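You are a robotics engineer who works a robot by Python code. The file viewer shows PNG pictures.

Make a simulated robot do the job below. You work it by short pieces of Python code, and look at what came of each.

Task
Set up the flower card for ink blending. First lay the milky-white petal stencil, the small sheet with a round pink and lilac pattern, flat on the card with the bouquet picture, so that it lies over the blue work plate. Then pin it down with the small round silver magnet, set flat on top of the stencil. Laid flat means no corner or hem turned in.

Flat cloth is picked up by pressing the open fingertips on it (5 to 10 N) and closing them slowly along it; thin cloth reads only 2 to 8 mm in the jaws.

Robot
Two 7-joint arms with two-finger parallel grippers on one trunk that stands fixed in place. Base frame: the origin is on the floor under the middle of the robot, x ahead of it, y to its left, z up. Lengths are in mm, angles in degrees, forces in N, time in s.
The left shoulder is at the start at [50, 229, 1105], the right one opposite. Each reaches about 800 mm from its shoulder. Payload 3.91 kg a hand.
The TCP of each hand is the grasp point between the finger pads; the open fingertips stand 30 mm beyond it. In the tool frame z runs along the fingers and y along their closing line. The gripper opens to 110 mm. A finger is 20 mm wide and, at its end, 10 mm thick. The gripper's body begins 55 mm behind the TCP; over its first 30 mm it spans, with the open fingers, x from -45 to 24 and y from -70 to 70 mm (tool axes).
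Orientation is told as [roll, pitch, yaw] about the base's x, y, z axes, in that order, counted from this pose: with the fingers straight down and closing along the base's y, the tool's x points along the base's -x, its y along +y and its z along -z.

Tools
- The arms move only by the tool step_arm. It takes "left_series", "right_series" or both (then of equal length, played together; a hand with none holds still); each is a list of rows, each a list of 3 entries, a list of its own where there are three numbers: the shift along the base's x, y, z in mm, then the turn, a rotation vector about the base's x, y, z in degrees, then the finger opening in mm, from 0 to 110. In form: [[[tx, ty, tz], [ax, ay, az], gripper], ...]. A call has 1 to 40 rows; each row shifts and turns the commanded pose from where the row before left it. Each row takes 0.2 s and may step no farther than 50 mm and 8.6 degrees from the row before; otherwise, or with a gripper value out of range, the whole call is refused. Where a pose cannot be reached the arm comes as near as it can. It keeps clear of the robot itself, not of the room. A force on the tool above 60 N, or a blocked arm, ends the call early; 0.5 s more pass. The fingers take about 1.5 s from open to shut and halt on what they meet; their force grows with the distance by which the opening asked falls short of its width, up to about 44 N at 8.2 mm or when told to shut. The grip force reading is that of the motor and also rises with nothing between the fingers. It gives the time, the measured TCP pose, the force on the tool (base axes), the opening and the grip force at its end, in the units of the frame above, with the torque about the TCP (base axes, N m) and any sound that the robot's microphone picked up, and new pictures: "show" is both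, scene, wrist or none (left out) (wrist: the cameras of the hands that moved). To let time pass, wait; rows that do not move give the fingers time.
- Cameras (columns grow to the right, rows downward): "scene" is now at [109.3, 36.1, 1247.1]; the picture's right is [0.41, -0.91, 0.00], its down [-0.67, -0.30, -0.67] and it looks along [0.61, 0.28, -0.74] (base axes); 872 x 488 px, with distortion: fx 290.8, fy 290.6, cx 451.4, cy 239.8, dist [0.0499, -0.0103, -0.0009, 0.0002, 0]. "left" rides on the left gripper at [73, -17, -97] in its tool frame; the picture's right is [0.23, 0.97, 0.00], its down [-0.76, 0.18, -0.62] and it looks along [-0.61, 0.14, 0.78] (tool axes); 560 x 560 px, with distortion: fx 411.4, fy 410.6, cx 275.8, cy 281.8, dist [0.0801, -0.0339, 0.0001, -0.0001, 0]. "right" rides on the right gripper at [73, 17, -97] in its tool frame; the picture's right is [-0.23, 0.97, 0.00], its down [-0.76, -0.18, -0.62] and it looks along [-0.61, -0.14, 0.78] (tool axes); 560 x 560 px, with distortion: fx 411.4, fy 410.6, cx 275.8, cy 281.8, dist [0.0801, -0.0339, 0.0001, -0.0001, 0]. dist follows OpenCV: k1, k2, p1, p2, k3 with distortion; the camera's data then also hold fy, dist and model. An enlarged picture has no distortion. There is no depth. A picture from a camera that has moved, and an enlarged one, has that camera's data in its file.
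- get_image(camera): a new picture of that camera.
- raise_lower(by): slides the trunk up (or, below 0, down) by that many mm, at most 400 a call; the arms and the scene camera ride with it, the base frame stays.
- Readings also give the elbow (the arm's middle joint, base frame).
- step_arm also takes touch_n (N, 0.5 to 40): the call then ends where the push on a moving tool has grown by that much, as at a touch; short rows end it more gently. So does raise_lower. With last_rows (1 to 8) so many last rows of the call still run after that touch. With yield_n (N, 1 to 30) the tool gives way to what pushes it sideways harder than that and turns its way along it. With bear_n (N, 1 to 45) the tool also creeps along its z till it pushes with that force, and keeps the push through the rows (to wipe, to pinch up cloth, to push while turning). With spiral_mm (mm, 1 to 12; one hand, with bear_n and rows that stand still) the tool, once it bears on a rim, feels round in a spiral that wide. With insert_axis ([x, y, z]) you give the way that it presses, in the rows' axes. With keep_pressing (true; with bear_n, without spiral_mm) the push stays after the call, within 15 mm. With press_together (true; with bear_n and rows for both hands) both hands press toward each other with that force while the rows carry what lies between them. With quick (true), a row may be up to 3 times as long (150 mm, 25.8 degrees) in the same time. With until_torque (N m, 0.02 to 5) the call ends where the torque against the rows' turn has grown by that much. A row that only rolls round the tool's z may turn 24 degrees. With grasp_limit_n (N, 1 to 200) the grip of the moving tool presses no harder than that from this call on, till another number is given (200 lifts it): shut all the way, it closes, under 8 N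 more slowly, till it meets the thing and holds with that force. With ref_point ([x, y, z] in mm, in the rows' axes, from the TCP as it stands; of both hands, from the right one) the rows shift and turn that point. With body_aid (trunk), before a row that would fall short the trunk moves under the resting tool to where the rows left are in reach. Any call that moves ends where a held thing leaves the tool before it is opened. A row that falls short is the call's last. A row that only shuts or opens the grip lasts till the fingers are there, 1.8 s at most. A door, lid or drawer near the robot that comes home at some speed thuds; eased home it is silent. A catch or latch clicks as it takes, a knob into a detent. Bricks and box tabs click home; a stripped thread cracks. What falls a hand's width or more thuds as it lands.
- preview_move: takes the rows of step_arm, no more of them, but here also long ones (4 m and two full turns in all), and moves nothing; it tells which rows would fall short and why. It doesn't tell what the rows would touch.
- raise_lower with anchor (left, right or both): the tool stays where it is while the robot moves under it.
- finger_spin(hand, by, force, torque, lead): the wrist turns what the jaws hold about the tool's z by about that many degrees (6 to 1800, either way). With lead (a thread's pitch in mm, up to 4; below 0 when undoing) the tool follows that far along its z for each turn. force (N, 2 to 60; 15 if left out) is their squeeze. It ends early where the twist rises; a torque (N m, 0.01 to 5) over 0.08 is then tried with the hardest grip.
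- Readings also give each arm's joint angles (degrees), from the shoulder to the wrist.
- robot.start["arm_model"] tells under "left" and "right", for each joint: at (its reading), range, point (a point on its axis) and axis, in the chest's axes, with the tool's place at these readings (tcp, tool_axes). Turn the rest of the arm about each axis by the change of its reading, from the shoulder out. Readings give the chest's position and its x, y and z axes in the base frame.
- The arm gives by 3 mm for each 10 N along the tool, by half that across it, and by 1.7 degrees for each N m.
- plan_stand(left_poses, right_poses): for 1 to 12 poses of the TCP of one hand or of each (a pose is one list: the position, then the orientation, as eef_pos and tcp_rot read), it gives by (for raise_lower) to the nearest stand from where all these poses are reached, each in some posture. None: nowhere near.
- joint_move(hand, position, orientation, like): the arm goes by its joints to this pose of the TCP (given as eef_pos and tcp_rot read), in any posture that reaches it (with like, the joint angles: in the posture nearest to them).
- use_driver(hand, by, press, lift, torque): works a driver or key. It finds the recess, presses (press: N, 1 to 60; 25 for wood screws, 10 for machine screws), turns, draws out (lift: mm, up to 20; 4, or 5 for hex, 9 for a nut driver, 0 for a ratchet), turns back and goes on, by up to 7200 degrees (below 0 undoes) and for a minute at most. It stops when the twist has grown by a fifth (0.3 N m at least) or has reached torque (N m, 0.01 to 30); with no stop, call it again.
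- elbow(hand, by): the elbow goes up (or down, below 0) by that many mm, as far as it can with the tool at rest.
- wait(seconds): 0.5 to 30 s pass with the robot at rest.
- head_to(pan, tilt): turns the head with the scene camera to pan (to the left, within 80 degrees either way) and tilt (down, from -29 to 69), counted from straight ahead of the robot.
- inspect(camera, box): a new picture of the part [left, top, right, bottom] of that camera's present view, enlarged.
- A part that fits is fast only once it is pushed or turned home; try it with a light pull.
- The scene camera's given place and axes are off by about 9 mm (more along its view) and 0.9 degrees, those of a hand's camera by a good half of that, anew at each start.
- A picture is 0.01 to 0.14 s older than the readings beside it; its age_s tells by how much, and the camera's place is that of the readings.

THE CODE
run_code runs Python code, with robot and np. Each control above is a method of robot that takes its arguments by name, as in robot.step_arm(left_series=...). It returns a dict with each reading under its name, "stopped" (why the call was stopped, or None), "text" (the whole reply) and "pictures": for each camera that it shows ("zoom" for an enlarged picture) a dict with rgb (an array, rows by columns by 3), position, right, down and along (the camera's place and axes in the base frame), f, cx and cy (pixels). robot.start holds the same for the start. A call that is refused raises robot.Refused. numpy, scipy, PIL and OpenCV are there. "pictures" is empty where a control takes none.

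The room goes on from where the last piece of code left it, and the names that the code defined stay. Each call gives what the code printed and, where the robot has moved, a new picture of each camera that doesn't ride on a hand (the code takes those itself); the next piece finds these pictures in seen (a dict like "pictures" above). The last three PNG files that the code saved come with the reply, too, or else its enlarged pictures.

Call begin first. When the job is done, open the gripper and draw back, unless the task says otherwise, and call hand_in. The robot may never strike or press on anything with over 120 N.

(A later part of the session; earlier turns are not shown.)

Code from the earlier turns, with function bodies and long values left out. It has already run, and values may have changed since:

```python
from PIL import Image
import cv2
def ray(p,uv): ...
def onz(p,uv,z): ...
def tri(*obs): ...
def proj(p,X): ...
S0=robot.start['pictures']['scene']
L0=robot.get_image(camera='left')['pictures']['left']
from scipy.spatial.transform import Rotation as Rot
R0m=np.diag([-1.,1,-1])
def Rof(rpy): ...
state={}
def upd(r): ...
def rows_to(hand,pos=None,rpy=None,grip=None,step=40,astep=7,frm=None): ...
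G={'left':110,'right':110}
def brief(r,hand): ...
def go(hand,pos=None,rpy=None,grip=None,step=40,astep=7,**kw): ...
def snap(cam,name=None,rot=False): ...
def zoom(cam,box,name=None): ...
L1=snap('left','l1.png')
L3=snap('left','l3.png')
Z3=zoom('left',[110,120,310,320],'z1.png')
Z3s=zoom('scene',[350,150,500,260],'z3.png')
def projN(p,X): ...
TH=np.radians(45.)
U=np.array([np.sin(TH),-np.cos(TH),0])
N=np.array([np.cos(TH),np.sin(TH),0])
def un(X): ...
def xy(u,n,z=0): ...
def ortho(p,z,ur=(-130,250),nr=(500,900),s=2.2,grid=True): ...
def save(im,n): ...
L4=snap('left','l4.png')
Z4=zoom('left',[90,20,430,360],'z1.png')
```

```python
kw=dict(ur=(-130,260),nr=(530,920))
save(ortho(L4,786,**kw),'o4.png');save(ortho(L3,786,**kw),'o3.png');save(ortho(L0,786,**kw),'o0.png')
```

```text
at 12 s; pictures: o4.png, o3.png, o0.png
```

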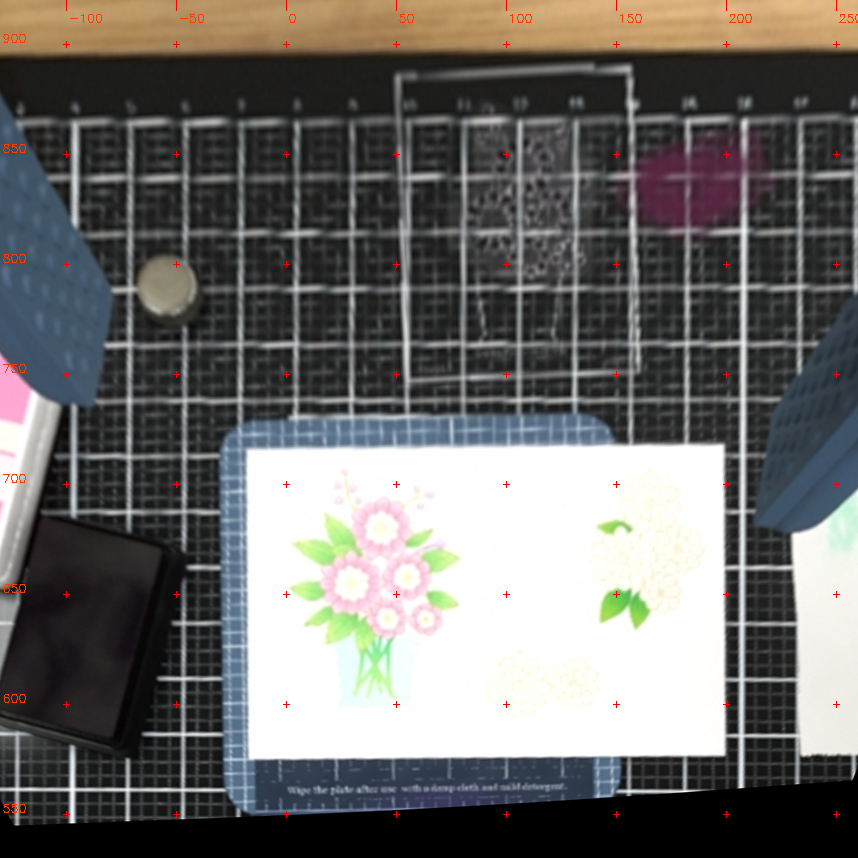

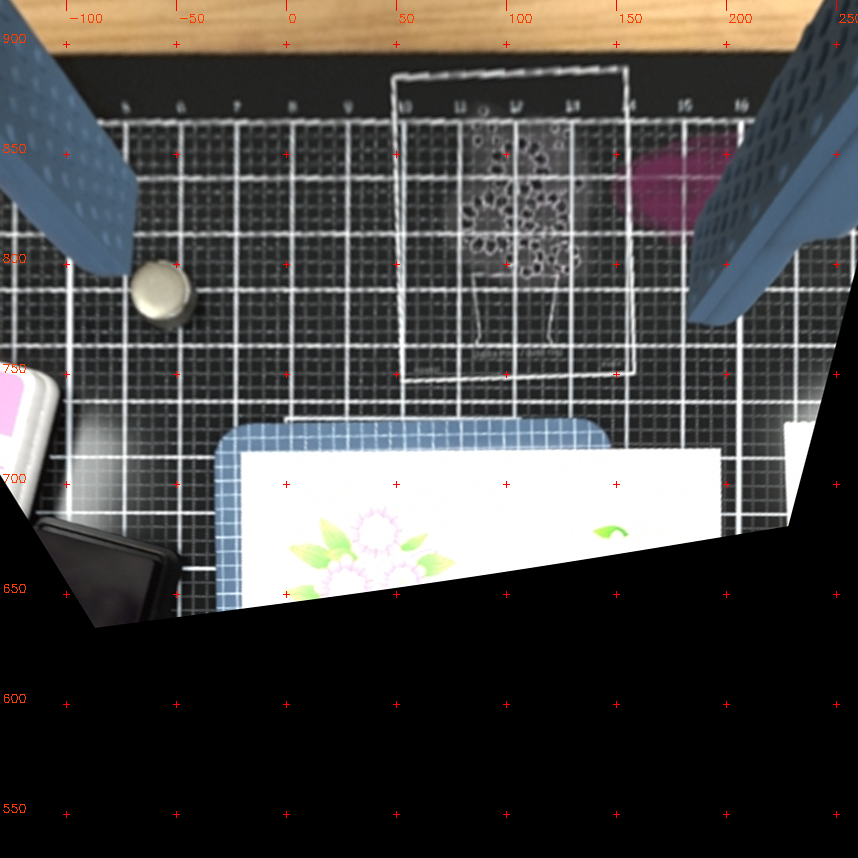

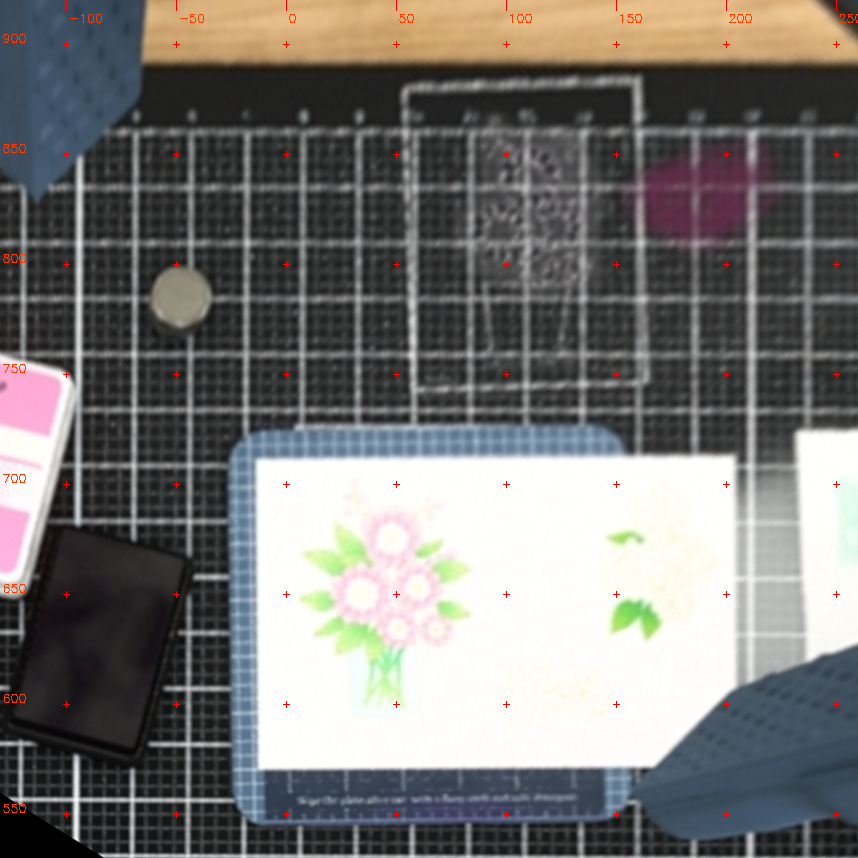

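```python
from scipy.optimize import least_squares
def corr(p,c):
    Rn=np.stack([p['right'],p['down'],p['along']],1)
    uu,ss,vv=np.linalg.svd(Rn); Rn=uu@vv
    Rc=Rn@Rot.from_rotvec(c[:3],degrees=True).as_matrix()
    q=dict(p); q['position']=p['position']+Rn@c[3:6]; q['right'],q['down'],q['along']=Rc.T
    return q
def gridpt(g,i,j):
    i=np.asarray(i,float);j=np.asarray(j,float)
    a=np.radians(g[2]); du=(i-12)*25.4; dn=(j-14)*25.4
    u=g[0]+du*np.cos(a)-dn*np.sin(a); n=g[1]+du*np.sin(a)+dn*np.cos(a)
    X=u[...,None]*U+n[...,None]*N; X[...,2]=g[3]; return X
def detect(p,pc,g,thr=0.72,win=8):
    s=3; ur=(-230,420); nr=(480,900)
    im=ortho(pc,g[3],ur,nr,s,grid=False).astype('f4').min(2)
    t=np.zeros((49,49),'f4'); t[22:27,:]=1; t[:,22:27]=1; t=cv2.GaussianBlur(t,(0,0),1.8)
    m=cv2.matchTemplate(im,t,cv2.TM_CCOEFF_NORMED); out=[]
    for i in range(1,23):
        for j in range(1,14):
            q=un(gridpt(g,i,j)); x=int((q[0]-ur[0])*s)-24; y=int((nr[1]-q[1])*s)-24; w=win*s
            if x<w or y<w or x+w>=m.shape[1] or y+w>=m.shape[0]: continue
            sub=m[y-w:y+w+1,x-w:x+w+1]; k=np.unravel_index(sub.argmax(),sub.shape)
            if sub.max()<thr or min(k)==0 or max(k)==2*w: continue
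            fy=0.5*(sub[k[0]-1,k[1]]-sub[k[0]+1,k[1]])/(sub[k[0]-1,k[1]]-2*sub[k]+sub[k[0]+1,k[1]])
            fx=0.5*(sub[k[0],k[1]-1]-sub[k[0],k[1]+1])/(sub[k[0],k[1]-1]-2*sub[k]+sub[k[0],k[1]+1])
            X=xy(ur[0]+(x-w+k[1]+fx+24)/s, nr[1]-(y-w+k[0]+fy+24)/s, g[3])
            a,b=projN(pc,X)
            if 5<a<p['rgb'].shape[1]-5 and 5<b<p['rgb'].shape[0]-5: out.append((i,j,float(a),float(b)))
    return np.array(out)
g0=np.array([106.,864,0.2,786]); c0=np.zeros(6)
views=[L0,L3,L4,L1]
def bundle(views,c,g):
    D=[detect(p,corr(p,c),g) for p in views]; print([len(d) for d in D])
    def res(x):
        o=[]
        for k,(p,d) in enumerate(zip(views,D)):
            if len(d)==0: continue
            e=x[10+6*k:16+6*k]
            a,b=projN(corr(p,x[:6]+e),gridpt(x[6:10],d[:,0],d[:,1])); o+= [(a-d[:,2])/0.5,(b-d[:,3])/0.5]
        o.append(x[:3]/0.5); o.append(x[3:6]/3)
        o.append((x[10:].reshape(-1,6)/np.array([.05,.05,.05,.3,.3,.3])).ravel())
        return np.concatenate(o)
    s=least_squares(res,np.r_[c,g,np.zeros(6*len(views))],loss='soft_l1')
    np.set_printoptions(precision=2); print(s.x[:10],np.sqrt(np.mean(s.fun**2))); print(s.x[10:].reshape(-1,6)); np.set_printoptions(precision=1)
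    return s.x[:6],s.x[6:10]
CL,GR=bundle(views,c0,g0)
CL,GR=bundle(views,CL,GR)
```

```text
[115, 72, 89, 17]
[ -0.01   0.66   0.07   0.3   -3.66  -2.46 100.71 860.42   0.05 785.42] 1.5276290944419868
[[ 0.02  0.02 -0.02  0.04 -0.05  0.14]
 [-0.03 -0.05  0.02 -0.11  0.14  0.53]
 [ 0.01  0.    0.04 -0.   -0.22 -0.63]
 [-0.01  0.02 -0.04  0.08  0.08 -0.15]]
[114, 72, 89, 17]
[ -0.01   0.66   0.06   0.33  -3.7   -2.48 100.67 860.38   0.06 785.41] 1.1589495237278593
[[ 0.02  0.02 -0.02  0.04 -0.05  0.13]
 [-0.03 -0.05  0.02 -0.12  0.14  0.54]
 [ 0.01  0.    0.04 -0.   -0.22 -0.62]
 [-0.01  0.02 -0.04  0.08  0.08 -0.15]]
at 12 s; pictures: none, as the robot has not moved
```

```python
def rpy_of(yaw,lean=0):
    # lean>0: fingers point forward (along the yaw direction)
    return [0,-lean,yaw]
for n_ in (755,770,790,812):
    for lean in (0,10,20):
        P=xy(100,n_,816)
        try:
            r=robot.plan_stand(left_poses=[list(P)+rpy_of(45,lean)])
            print(n_,lean,r['text'][:200])
        except Exception as e: print(n_,lean,'ERR',e)
print(Rof(rpy_of(45,20)).as_matrix()@R0m)
print(un(onz(S0,(440,104),782)),un(onz(S0,(200,137),782)))
```

```text
755 0 by: None
755 10 by: -100.0
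755 20 by: -100.0
770 0 by: None
770 10 by: None
770 20 by: -100.0
790 0 by: None
790 10 by: None
790 20 by: -100.0
812 0 by: None
812 10 by: None
812 20 by: None
[[-0.7 -0.7  0.2]
 [-0.7  0.7  0.2]
 [-0.3 -0.  -0.9]]
[ 401.6 1149.2  782. ] [-364.  1163.2  782. ]
at 12 s; pictures: scene
```

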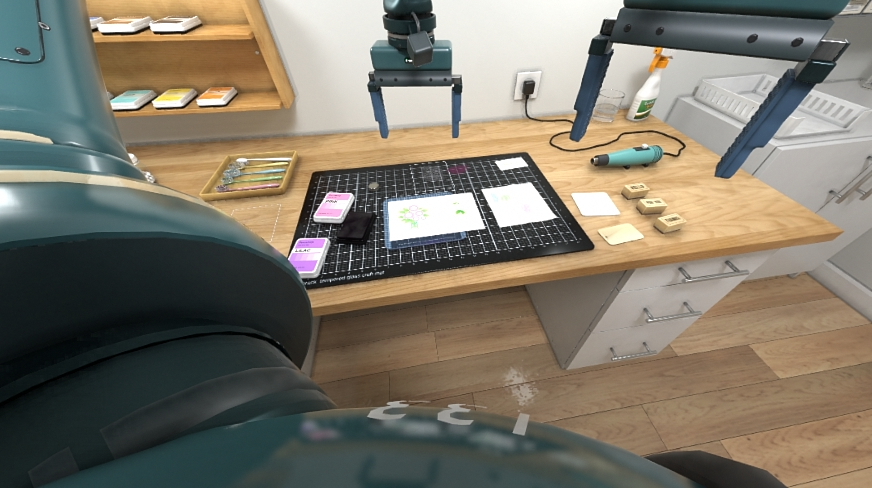

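```python
r=upd(robot.raise_lower(by=-100)); brief(r,'left'); brief(r,'right')
P=xy(95,735,900)
rows=rows_to('left',P,rpy_of(40,10)); print(robot.preview_move(left_series=rows)['text'])
r=go('left',P,rpy_of(40,10))
L5=snap('left','l5.png')
Lc=corr(L5,CL)
print(proj(Lc,xy(100,810,785.4)),proj(Lc,xy(0,725,785.4)))
```

```text
t 13.4 stop None pos [468.8, 373.9, 939.1] rot [-0.2, 0.0, 34.9] F [0.1, 0.1, 0.0] T [-0.01, -0.02, -0.01] w 110.0 gf 0.0 elbow [182.5, 450.4, 1176.9]
t 13.4 stop None pos [412.4, 50.7, 1029.6] rot [0.1, 0.0, 0.0] F [0.0, -0.4, -0.2] T [0.01, -0.04, -0.02] w 110.0 gf 0.1 elbow [336.1, -227.1, 1127.5]
every row is in reach
t 14.9 stop None pos [586.9, 453.8, 895.1] rot [0.2, -10.0, 40.0] F [0.2, -0.1, 0.0] T [0.02, -0.01, 0.01] w 110.0 gf 0.0 elbow [265.0, 416.3, 1128.6]
[252.5 228.2] [479.3 120.3]
at 15 s; pictures: scene, l5.png
```

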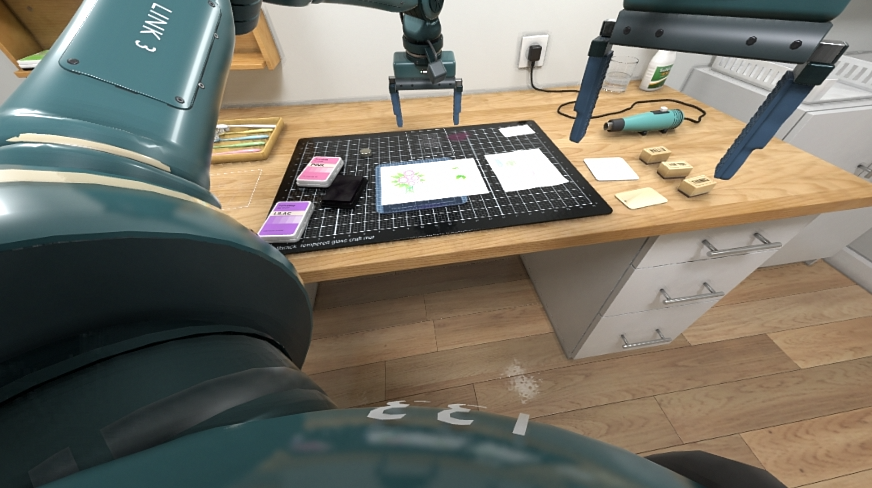

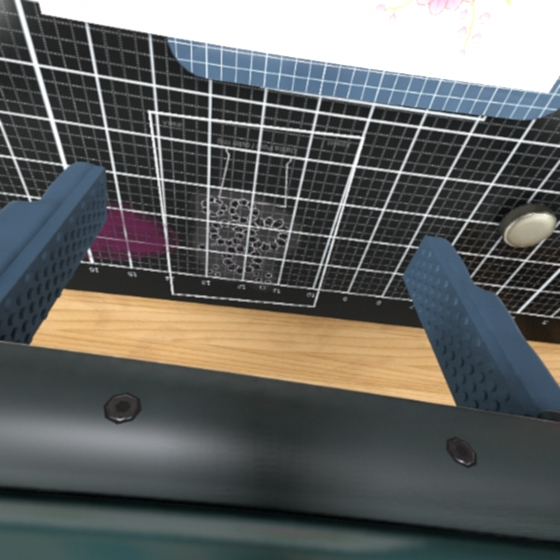

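```python
Z5=zoom('left',[130,85,380,335],'z1.png')
Z5b=zoom('left',[410,70,510,170],'z2.png')
Z5s=zoom('scene',[340,120,500,220],'z3.png')
```

```text
at 15 s; pictures: z1.png, z2.png, z3.png
```

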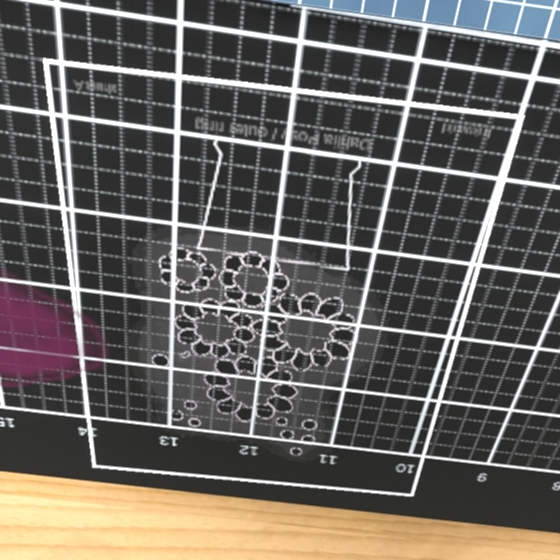

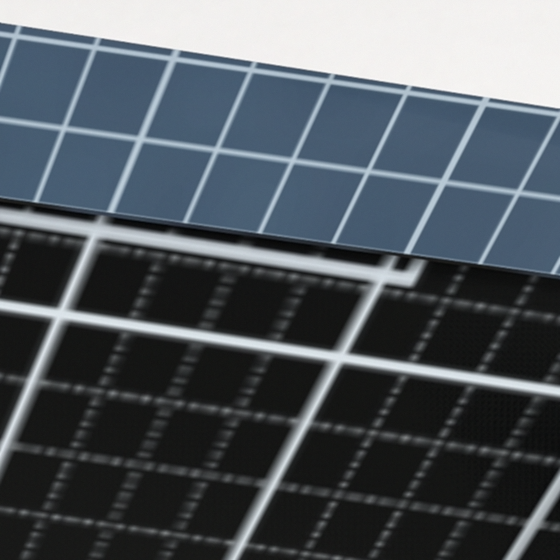

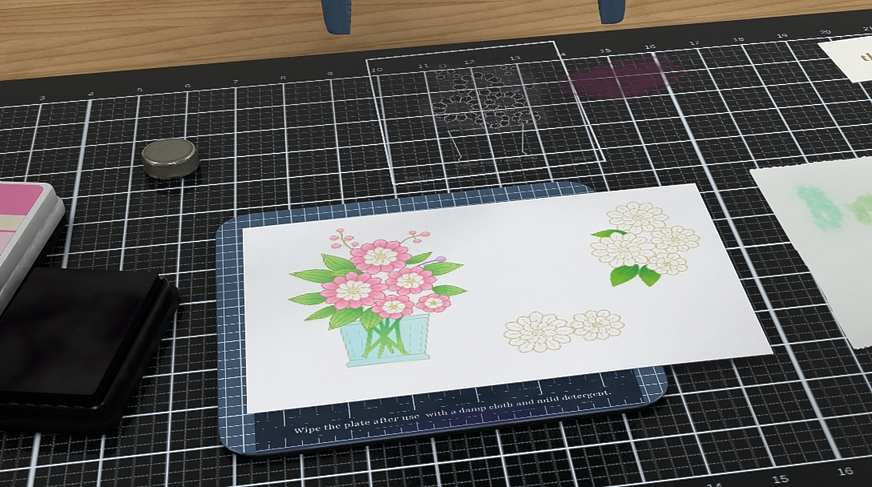

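```python
p=zoom('scene',[470,340,590,420],'z1.png')
L1c=corr(L1,CL)
for nme,pts in dict(white=[(352,53),(467,55),(429,193),(335,192)],leaves=[(192,60),(303,48),(309,186),(218,194)]).items():
    Q=np.array([un(onz(L1c,q,781)) for q in pts]); print(nme,Q,np.linalg.norm(Q-np.roll(Q,1,0),axis=1))
p=zoom('scene',[470,110,630,210],'z2.png')
r=robot.head_to(pan=-25,tilt=40)
save(r['pictures']['scene']['rgb'],'s2.png')
r=robot.head_to(pan=35,tilt=40)
```

```text
white [[-428.5  619.9  781. ]
 [-536.3  626.   781. ]
 [-531.5  766.1  781. ]
 [-422.4  760.9  781. ]] [141.1 108.  140.2 109.3]
leaves [[-277.1  621.8  781. ]
 [-382.3  614.4  781. ]
 [-391.8  752.5  781. ]
 [-285.4  759.7  781. ]] [138.1 105.5 138.4 106.7]
at 18 s; pictures: scene, z1.png, z2.png, s2.png
```

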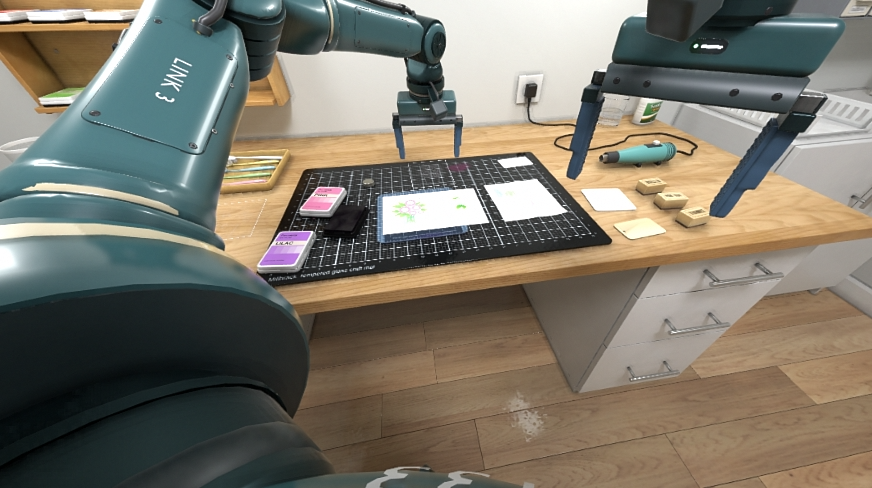

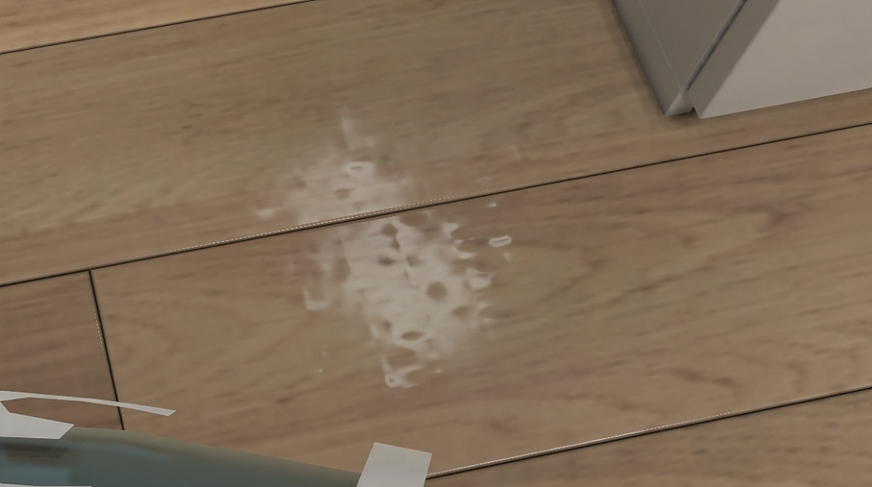

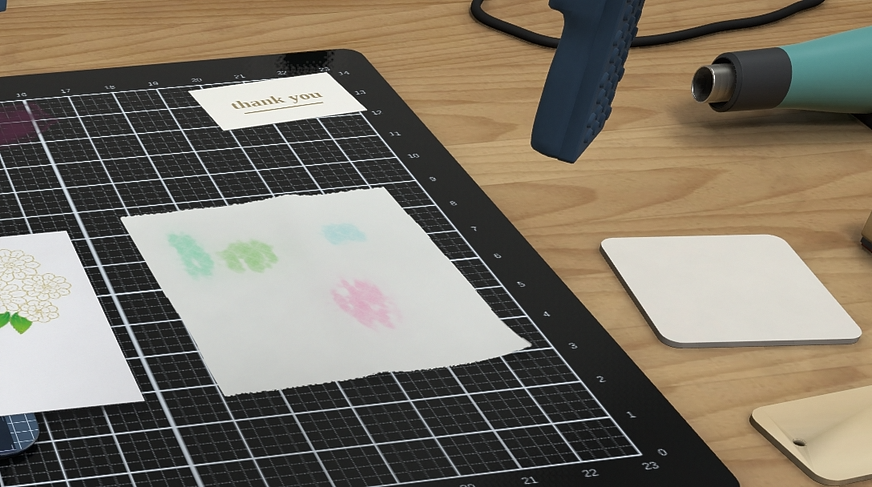

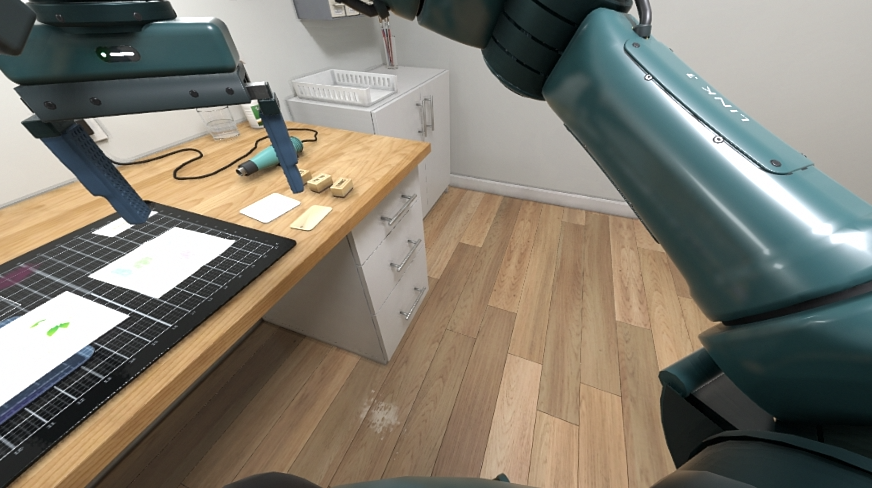

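```python
p=zoom('scene',[575,180,645,220])
im=p['rgb'].astype(float)
im=cv2.GaussianBlur(im,(0,0),2)
m=np.median(im[200:300,380:480].reshape(-1,3),0); print(m)
save(np.clip((im-m)*8+128,0,255).astype('u1'),'z1.png')
p=zoom('left',[185,180,305,300])
im=cv2.GaussianBlur(p['rgb'].astype(float),(0,0),1)
g=im.mean(2,keepdims=True)
save(np.clip(g*1.5+(im-g)*6,0,255).astype('u1'),'z2.png')
save(p['rgb'],'z3.png')
```

```text
[219.1 216.3 207.5]
at 18 s; pictures: z1.png, z2.png, z3.png
```

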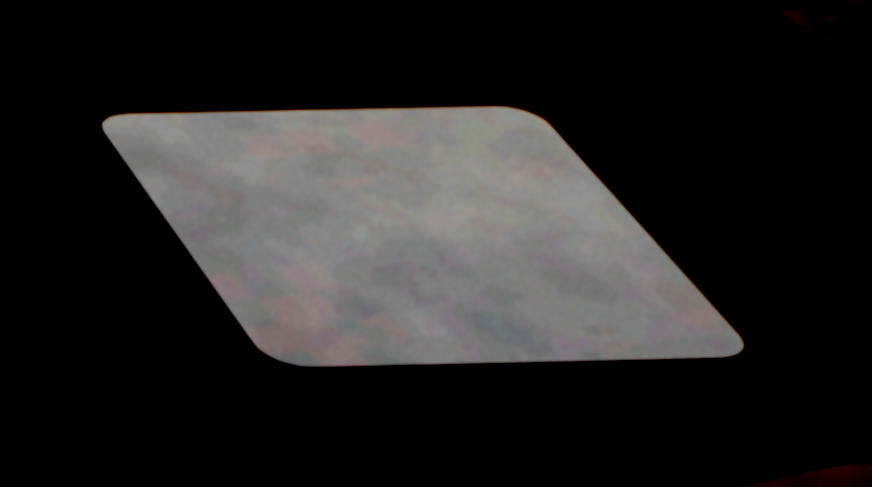

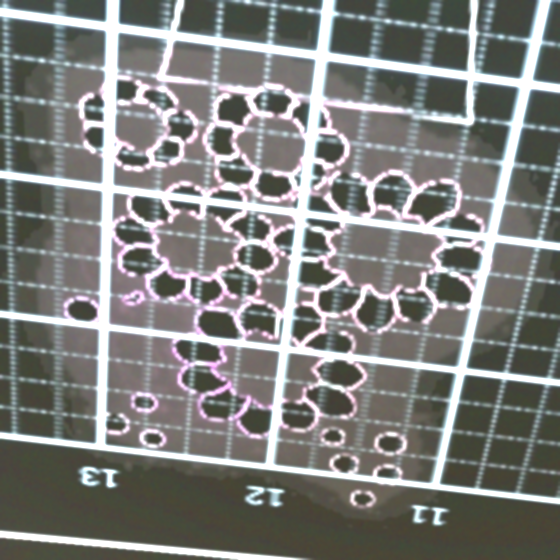

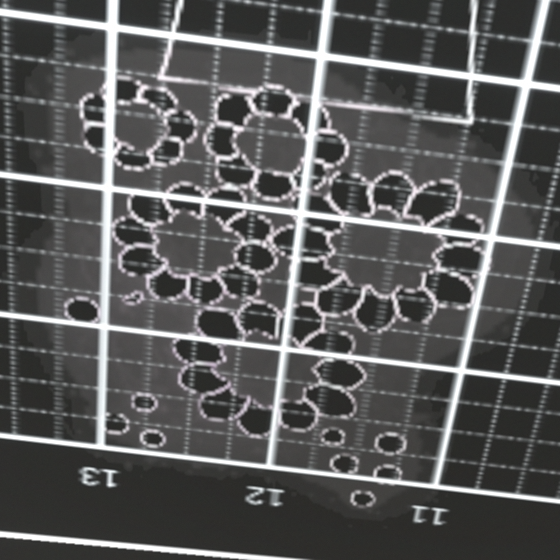

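```python
views=[L0,L3,L4,L1,L5]
CL,GR=bundle(views,CL,GR)
ZM=GR[3]
Z5c=corr(Z5,CL)
print('stencil',np.array([un(onz(Z5c,q,ZM+0.5)) for q in [(46,61),(521,115),(413,494),(93,466)]]))
print('card z',un(tri((corr(L3,CL),(68,77)),(corr(L4,CL),(128,205)),(corr(L5,CL),(39,15)))[0]))
save(ortho(Z5c,ZM+.5,(30,170),(730,895),5),'o1.png')
save(ortho(corr(Z4,CL),ZM+4,(-40,160),(560,735),5),'o2.png')
for n_ in (755,765,775,790):
    for lean in (10,15,20,25):
        P=xy(101,n_,815)
        t=robot.preview_move(left_series=rows_to('left',P,rpy_of(46.5,lean)))['text']
        print(n_,lean,t[:150])
```

```text
[114, 72, 89, 17, 49]
[ -0.02   0.57   0.14   0.41  -5.63   0.52 101.51 860.36  -0.03 782.01] 1.231319086117493
[[ 0.02  0.04 -0.04  0.02 -0.02  0.07]
 [-0.   -0.05  0.01 -0.45 -0.01  0.18]
 [ 0.02  0.    0.03 -0.11 -0.39 -0.96]
 [-0.02  0.02 -0.07  0.05  0.16 -0.1 ]
 [-0.01 -0.01  0.06  1.03  0.1   0.19]]
stencil [[156.4 746.1 782.5]
 [ 51.7 742.  782.5]
 [ 46.3 879.5 782.5]
 [152.  883.8 782.5]]
card z [191.8 709.9 789.6]
755 10 every row is in reach
755 15 every row is in reach
755 20 every row is in reach
755 25 every row is in reach
765 10 left hand would fall short: row 3 (row 3: joint 1, 2 at its end (1 is at the shoulder); short by 11.0 mm and 1.0 degrees; another posture of the arm r
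765 15 every row is in reach
765 20 every row is in reach
765 25 every row is in reach
775 10 left hand would fall short: row 3 (row 3: joint 1, 2 at its end (1 is at the shoulder); short by 22.0 mm and 1.0 degrees; another posture of the arm r
775 15 left hand would fall short: row 3 (row 3: joint 1, 2 at its end (1 is at the shoulder); short by 6.0 mm and 0.0 degrees; another posture of the arm re
775 20 every row is in reach
775 25 every row is in reach
790 10 left hand would fall short: row 2, 3 (row 2: joint 1, 2 at its end (1 is at the shoulder); short by 5.0 mm and 0.0 degrees; another posture of the arm
790 15 left hand would fall short: row 3 (row 3: joint 1, 2 at its end (1 is at the shoulder); short by 24.0 mm and 2.0 degrees; another posture of the arm r
790 20 left hand would fall short: row 3 (row 3: joint 1, 2 at its end (1 is at the shoulder); short by 9.0 mm and 1.0 degrees; another posture of the arm re
790 25 every row is in reach
at 18 s; pictures: scene, o1.png, o2.png
```

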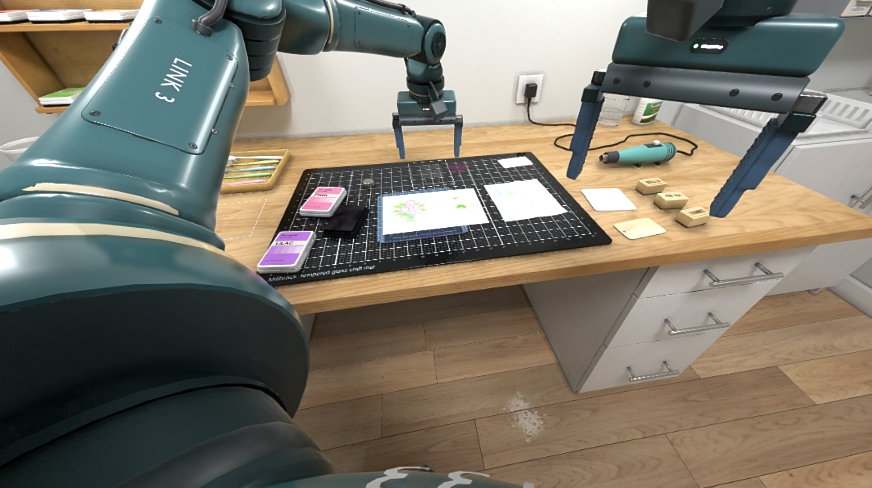

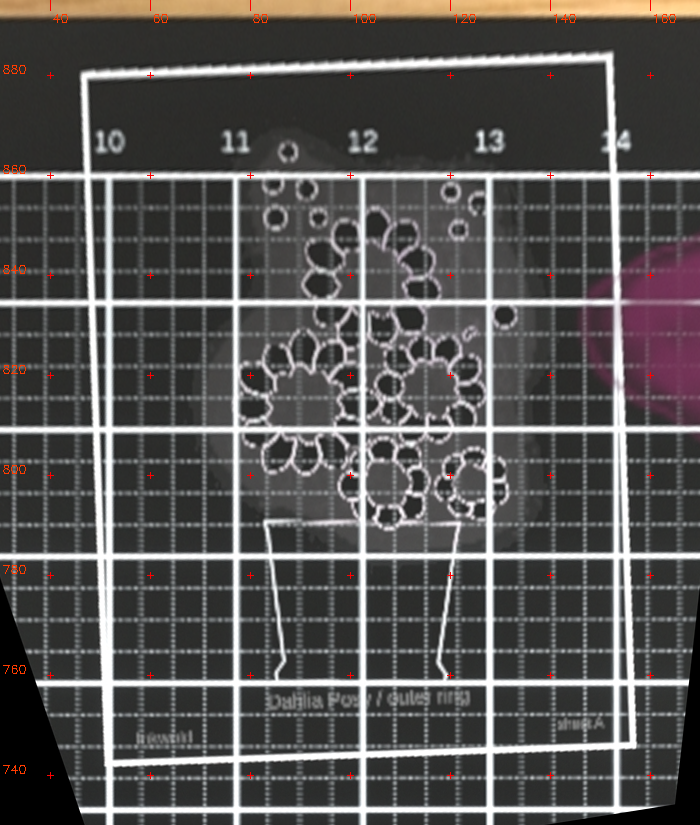

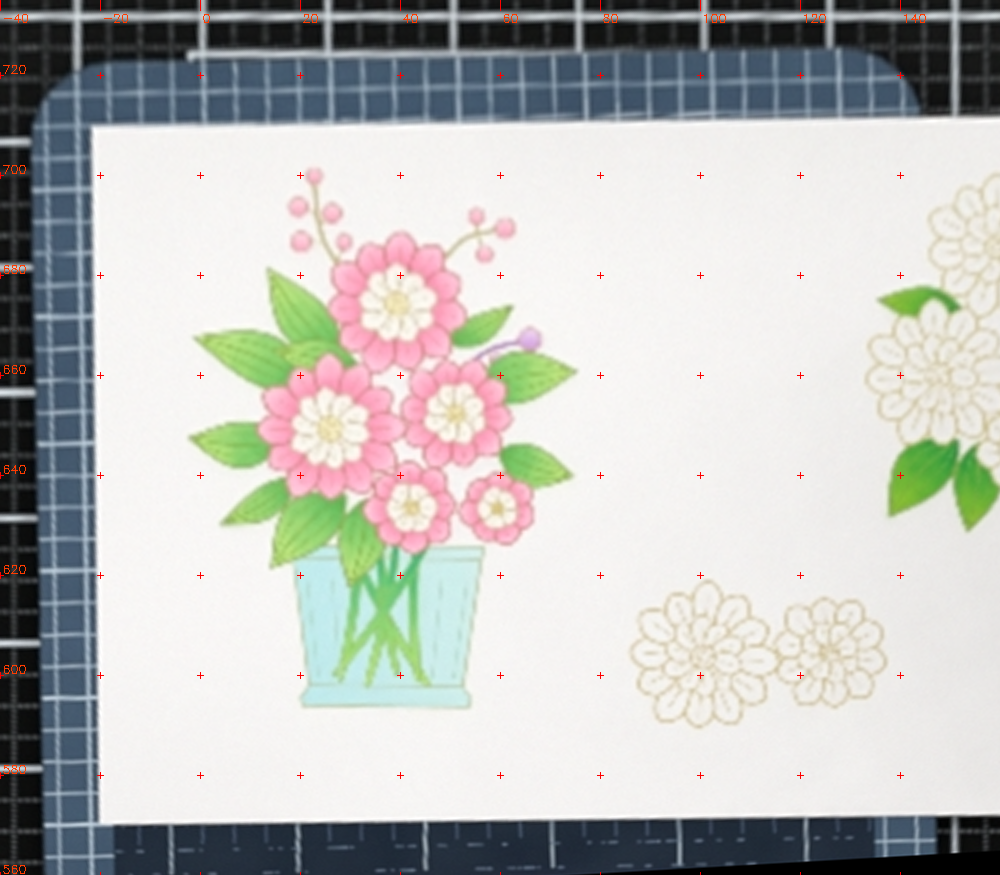

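```python
YAW=47.0; LEAN=15
r=go('left',xy(103.5,757,850),rpy_of(YAW,LEAN),grip=50,step=20)
print(un(state['left_eef_pos']),state['left_joint angles'])
r=go('left',xy(103.5,757,828),rpy_of(YAW,LEAN),step=10)
print(un(state['left_eef_pos']),state['left_joint angles'])
L6=snap('left','l6.png')
p=zoom('scene',[360,130,500,220],'z1.png')
```

```text
t 19.3 stop None pos [607.8, 463.0, 852.2] rot [0.1, -15.0, 47.1] F [1.0, 0.4, 0.2] T [0.01, -0.01, 0.04] w 50.2 gf 0.1 elbow [284.5, 404.1, 1111.3]
[102.4 757.2 852.2] [-62.2, 143.6, 29.8, 54.2, 122.7, -63.1, 50.3]
t 20.4 stop None pos [609.3, 461.3, 829.0] rot [0.1, -15.0, 47.1] F [-0.1, -0.7, -1.1] T [0.01, 0.02, 0.0] w 50.2 gf 0.1 elbow [290.8, 403.9, 1103.5]
[104.7 757.  829. ] [-64.9, 143.6, 30.0, 54.1, 122.4, -60.6, 50.8]
at 20 s; pictures: scene, l6.png, z1.png
```

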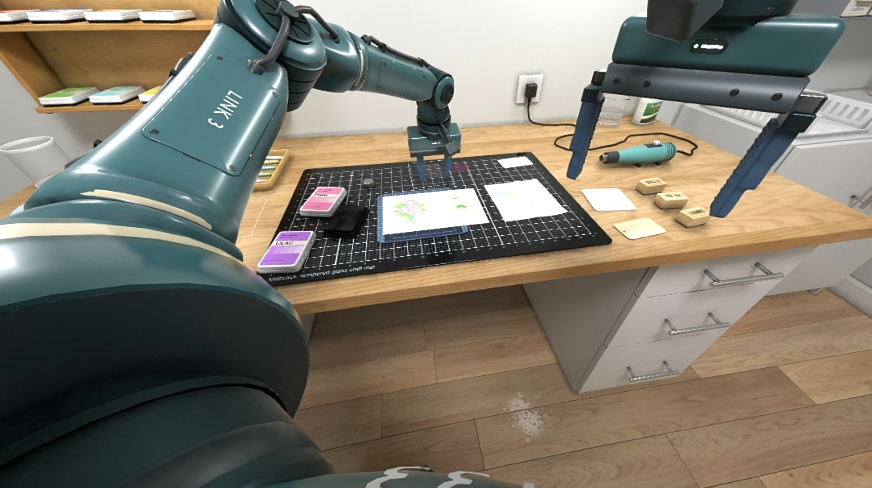

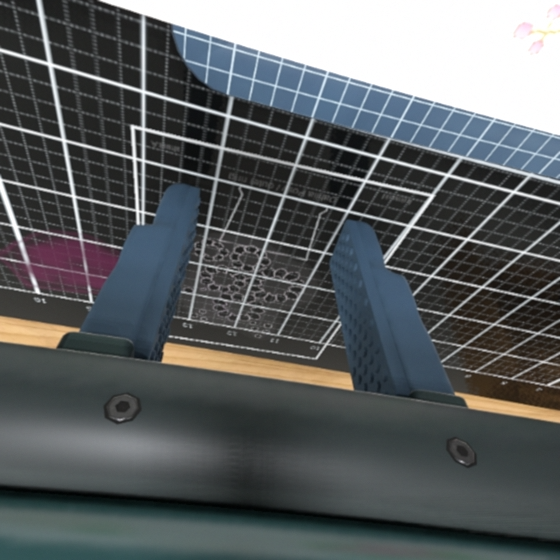

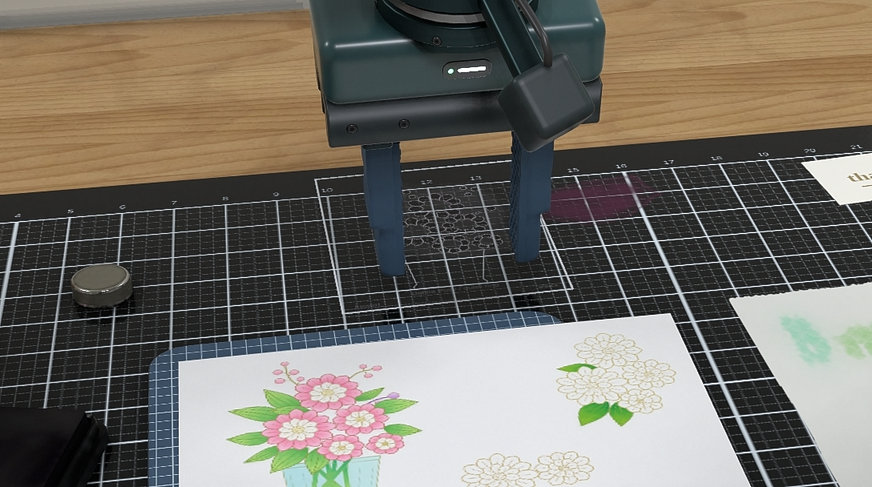

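```python
r=go('left',xy(103.5,757,850),rpy_of(YAW,LEAN),step=20)
r=upd(robot.elbow(hand='left',by=-70)); brief(r,'left'); print(r['left_joint angles']); print(r['text'][:300])
```

```text
t 21.2 stop None pos [609.4, 462.8, 851.4] rot [0.1, -15.0, 47.1] F [-0.4, -0.4, 0.3] T [0.01, 0.0, 0.02] w 50.2 gf 0.0 elbow [280.3, 406.5, 1108.5]
t 22.0 stop None pos [609.1, 462.8, 851.2] rot [0.1, -15.0, 47.1] F [0.8, 0.2, -0.4] T [0.01, -0.02, -0.02] w 50.2 gf 0.0 elbow [280.1, 421.7, 1093.1]
[-66.4, 139.5, 42.1, 54.2, 111.7, -67.1, 52.9]
t: 22.0
left_eef_pos: [609.1, 462.8, 851.2]
left_tcp_rot: [0.1, -15.0, 47.1]
left_force: [0.8, 0.2, -0.4]
left_ft_torque: [0.01, -0.02, -0.02]
left_width: 50.2
left_finger_force: 0.0
left_joint angles: [-66.4, 139.5, 42.1, 54.2, 111.7, -67.1, 52.9]
left_elbow: [280.1, 421.7, 1093.1]
left hand out of
at 22 s; pictures: scene
```

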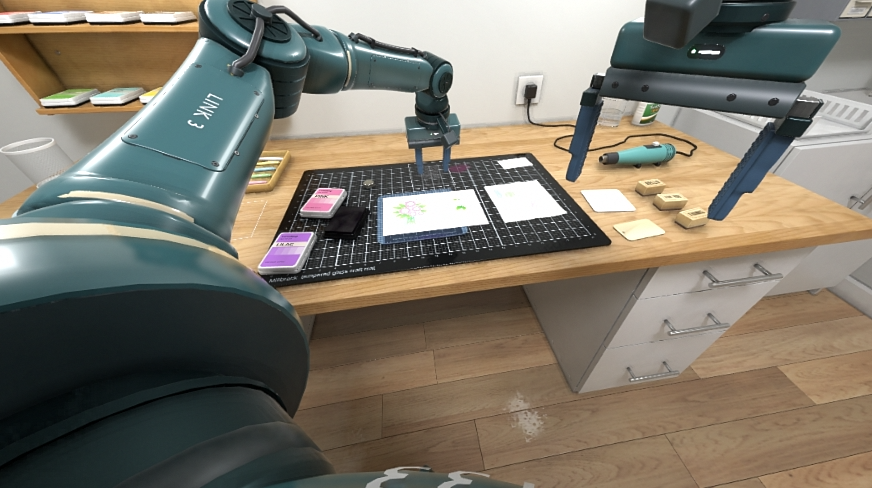

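```python
r=go('left',xy(103.5,750,870),rpy_of(YAW,LEAN),step=20)
r=upd(robot.raise_lower(by=-60,anchor='left')); brief(r,'left'); brief(r,'right'); print(r['left_joint angles'],r['chest position'])
print(robot.preview_move(left_series=rows_to('left',xy(103.5,758,808),rpy_of(YAW,LEAN),step=10))['text'])
r=go('left',xy(103.5,757,828),rpy_of(YAW,LEAN),step=10)
print(un(state['left_eef_pos']),state['left_joint angles'])
```

```text
t 22.9 stop None pos [601.8, 457.8, 869.4] rot [-0.5, -14.9, 46.9] F [-0.6, -0.6, 1.1] T [-0.01, 0.0, -0.01] w 50.2 gf 0.1 elbow [272.5, 423.7, 1102.6]
t 24.5 stop None pos [602.6, 457.5, 870.1] rot [-0.5, -14.9, 46.9] F [0.3, 0.1, -0.1] T [0.0, -0.02, 0.01] w 50.2 gf 0.0 elbow [268.8, 421.7, 1063.4]
t 24.5 stop None pos [412.5, 50.1, 968.3] rot [0.1, 0.0, 0.0] F [0.2, -0.1, 0.4] T [0.0, 0.06, 0.02] w 110.0 gf 0.0 elbow [338.0, -230.4, 1068.8]
[-58.5, 139.8, 43.9, 53.5, 112.0, -76.1, 50.8] [-0.4, 0.1, 946.2]
every row is in reach
t 26.0 stop None pos [607.9, 462.1, 826.8] rot [0.0, -15.0, 46.6] F [0.3, 0.3, -0.7] T [0.01, 0.01, -0.01] w 50.2 gf 0.1 elbow [278.9, 417.2, 1045.3]
[103.1 756.6 826.8] [-63.3, 139.9, 43.5, 52.8, 111.7, -71.6, 51.1]
at 26 s; pictures: scene
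```

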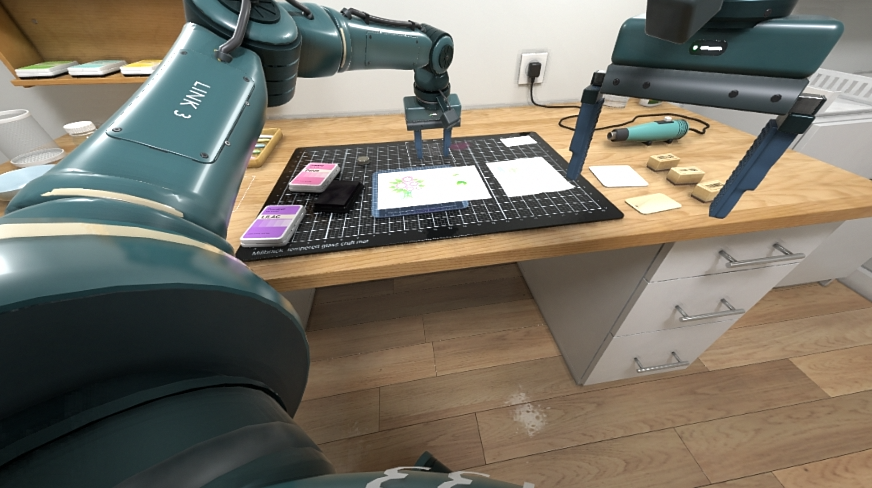

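```python
r=upd(robot.elbow(hand='left',by=10)); print(r['left_joint angles'])
r=upd(robot.wait(seconds=0.5)); brief(r,'left')
r=upd(robot.step_arm(left_series=[[[0,0,-1.0],[0,0,0],50]]*22,touch_n=2.5)); brief(r,'left'); print(un(r['left_eef_pos']),r['left_joint angles'])
r=upd(robot.wait(seconds=0.5)); brief(r,'left')
L7=snap('left','l7.png')
p=zoom('scene',[380,115,490,185],'z1.png')
```

```text
[-61.7, 141.2, 39.5, 52.6, 115.1, -70.7, 50.8]
t 27.3 stop None pos [608.0, 461.0, 826.7] rot [0.1, -15.0, 47.1] F [0.3, -0.5, -0.2] T [-0.01, 0.02, -0.03] w 50.2 gf 0.1 elbow [278.2, 412.7, 1046.9]
t 29.9 stop stopped in row 10 (left hand): the force on the tool changed by as much as was asked; the commanded pose now lies on the row's line, as far along as the tool got pos [607.7, 461.8, 819.0] rot [0.1, -15.0, 47.1] F [0.4, 0.1, 0.4] T [-0.01, 0.03, -0.02] w 50.2 gf 0.1 elbow [277.6, 412.4, 1042.4]
[103.2 756.3 819. ] [-62.4, 141.1, 39.4, 53.0, 114.9, -69.7, 51.2]
t 30.4 stop None pos [607.7, 461.8, 819.0] rot [0.1, -15.0, 47.1] F [-0.7, 0.5, 0.7] T [-0.01, 0.03, -0.03] w 50.2 gf 0.0 elbow [277.6, 412.4, 1042.4]
at 30 s; pictures: scene, l7.png, z1.png
```

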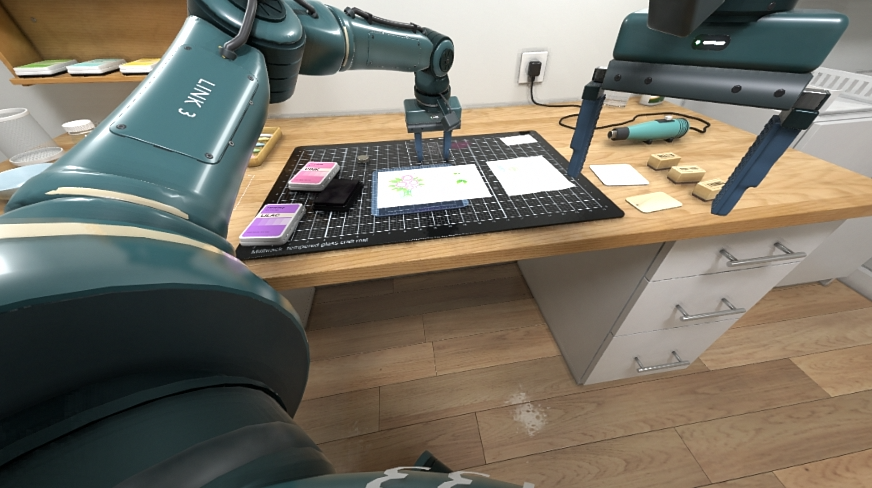

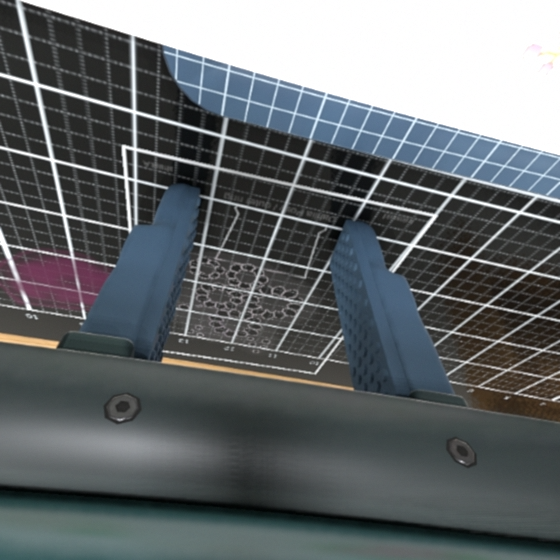

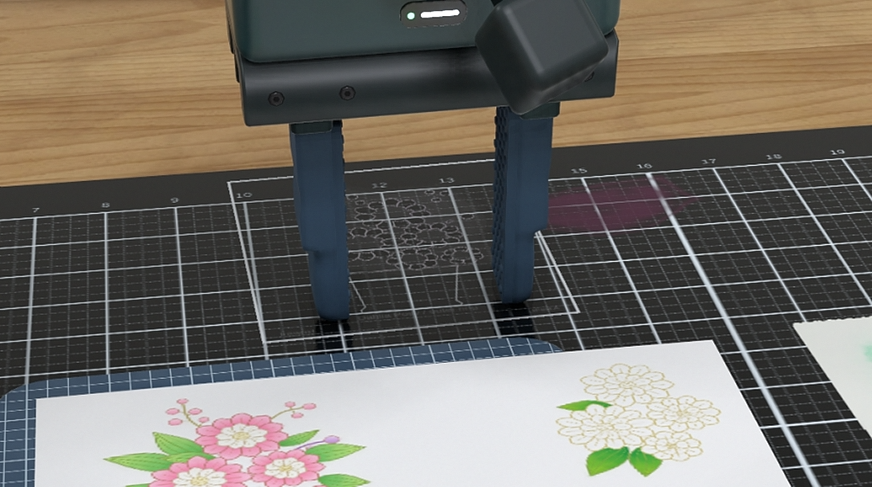

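```python
Z=[0,0,0]
r=upd(robot.step_arm(left_series=[[Z,Z,50]]*6,bear_n=7)); brief(r,'left')
r=upd(robot.step_arm(left_series=[[Z,Z,w] for w in (47,44,41,38,35,32,32,32)],bear_n=7)); brief(r,'left'); G['left']=32
L8=snap('left','l8.png')
p=zoom('scene',[380,115,490,185],'z1.png')
```

```text
t 31.8 stop None pos [610.1, 462.7, 819.0] rot [0.1, -15.2, 47.1] F [-0.7, 0.1, 4.9] T [0.08, 0.07, 0.0] w 50.2 gf 0.0 elbow [277.2, 411.6, 1045.7]
t 34.8 stop None pos [610.0, 463.1, 819.0] rot [0.1, -15.4, 47.0] F [-1.2, 1.1, 8.0] T [-0.01, 0.08, -0.02] w 32.0 gf 0.5 elbow [277.2, 411.6, 1045.7]
at 35 s; pictures: scene, l8.png, z1.png
```

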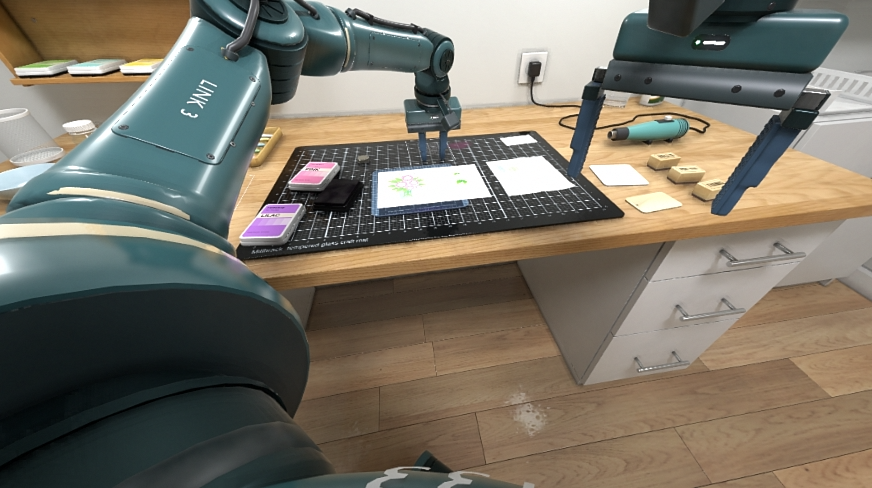

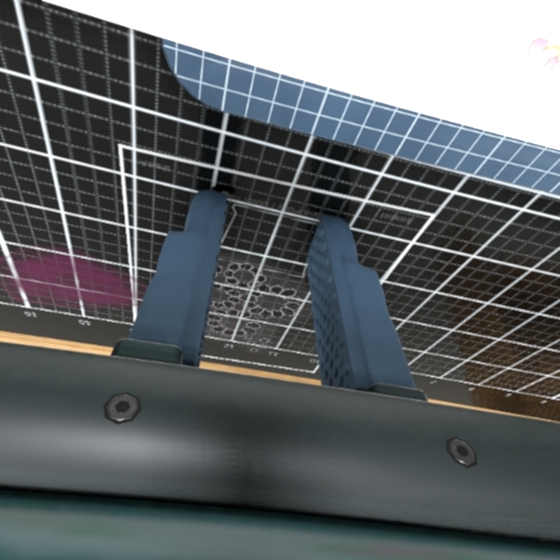

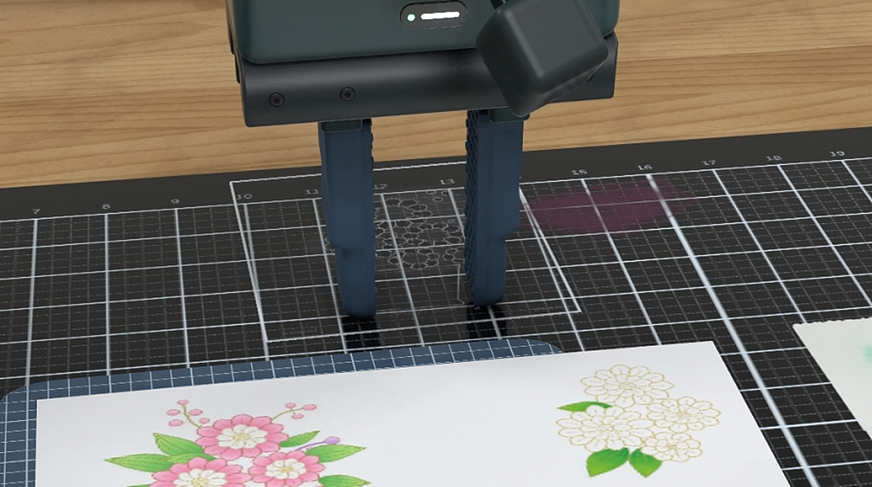

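```python
p=zoom('left',[100,100,450,300],'z1.png')
p=zoom('left',[190,140,360,260],'z2.png')
p=zoom('scene',[405,145,465,175],'z3.png')
```

```text
at 35 s; pictures: z1.png, z2.png, z3.png
```

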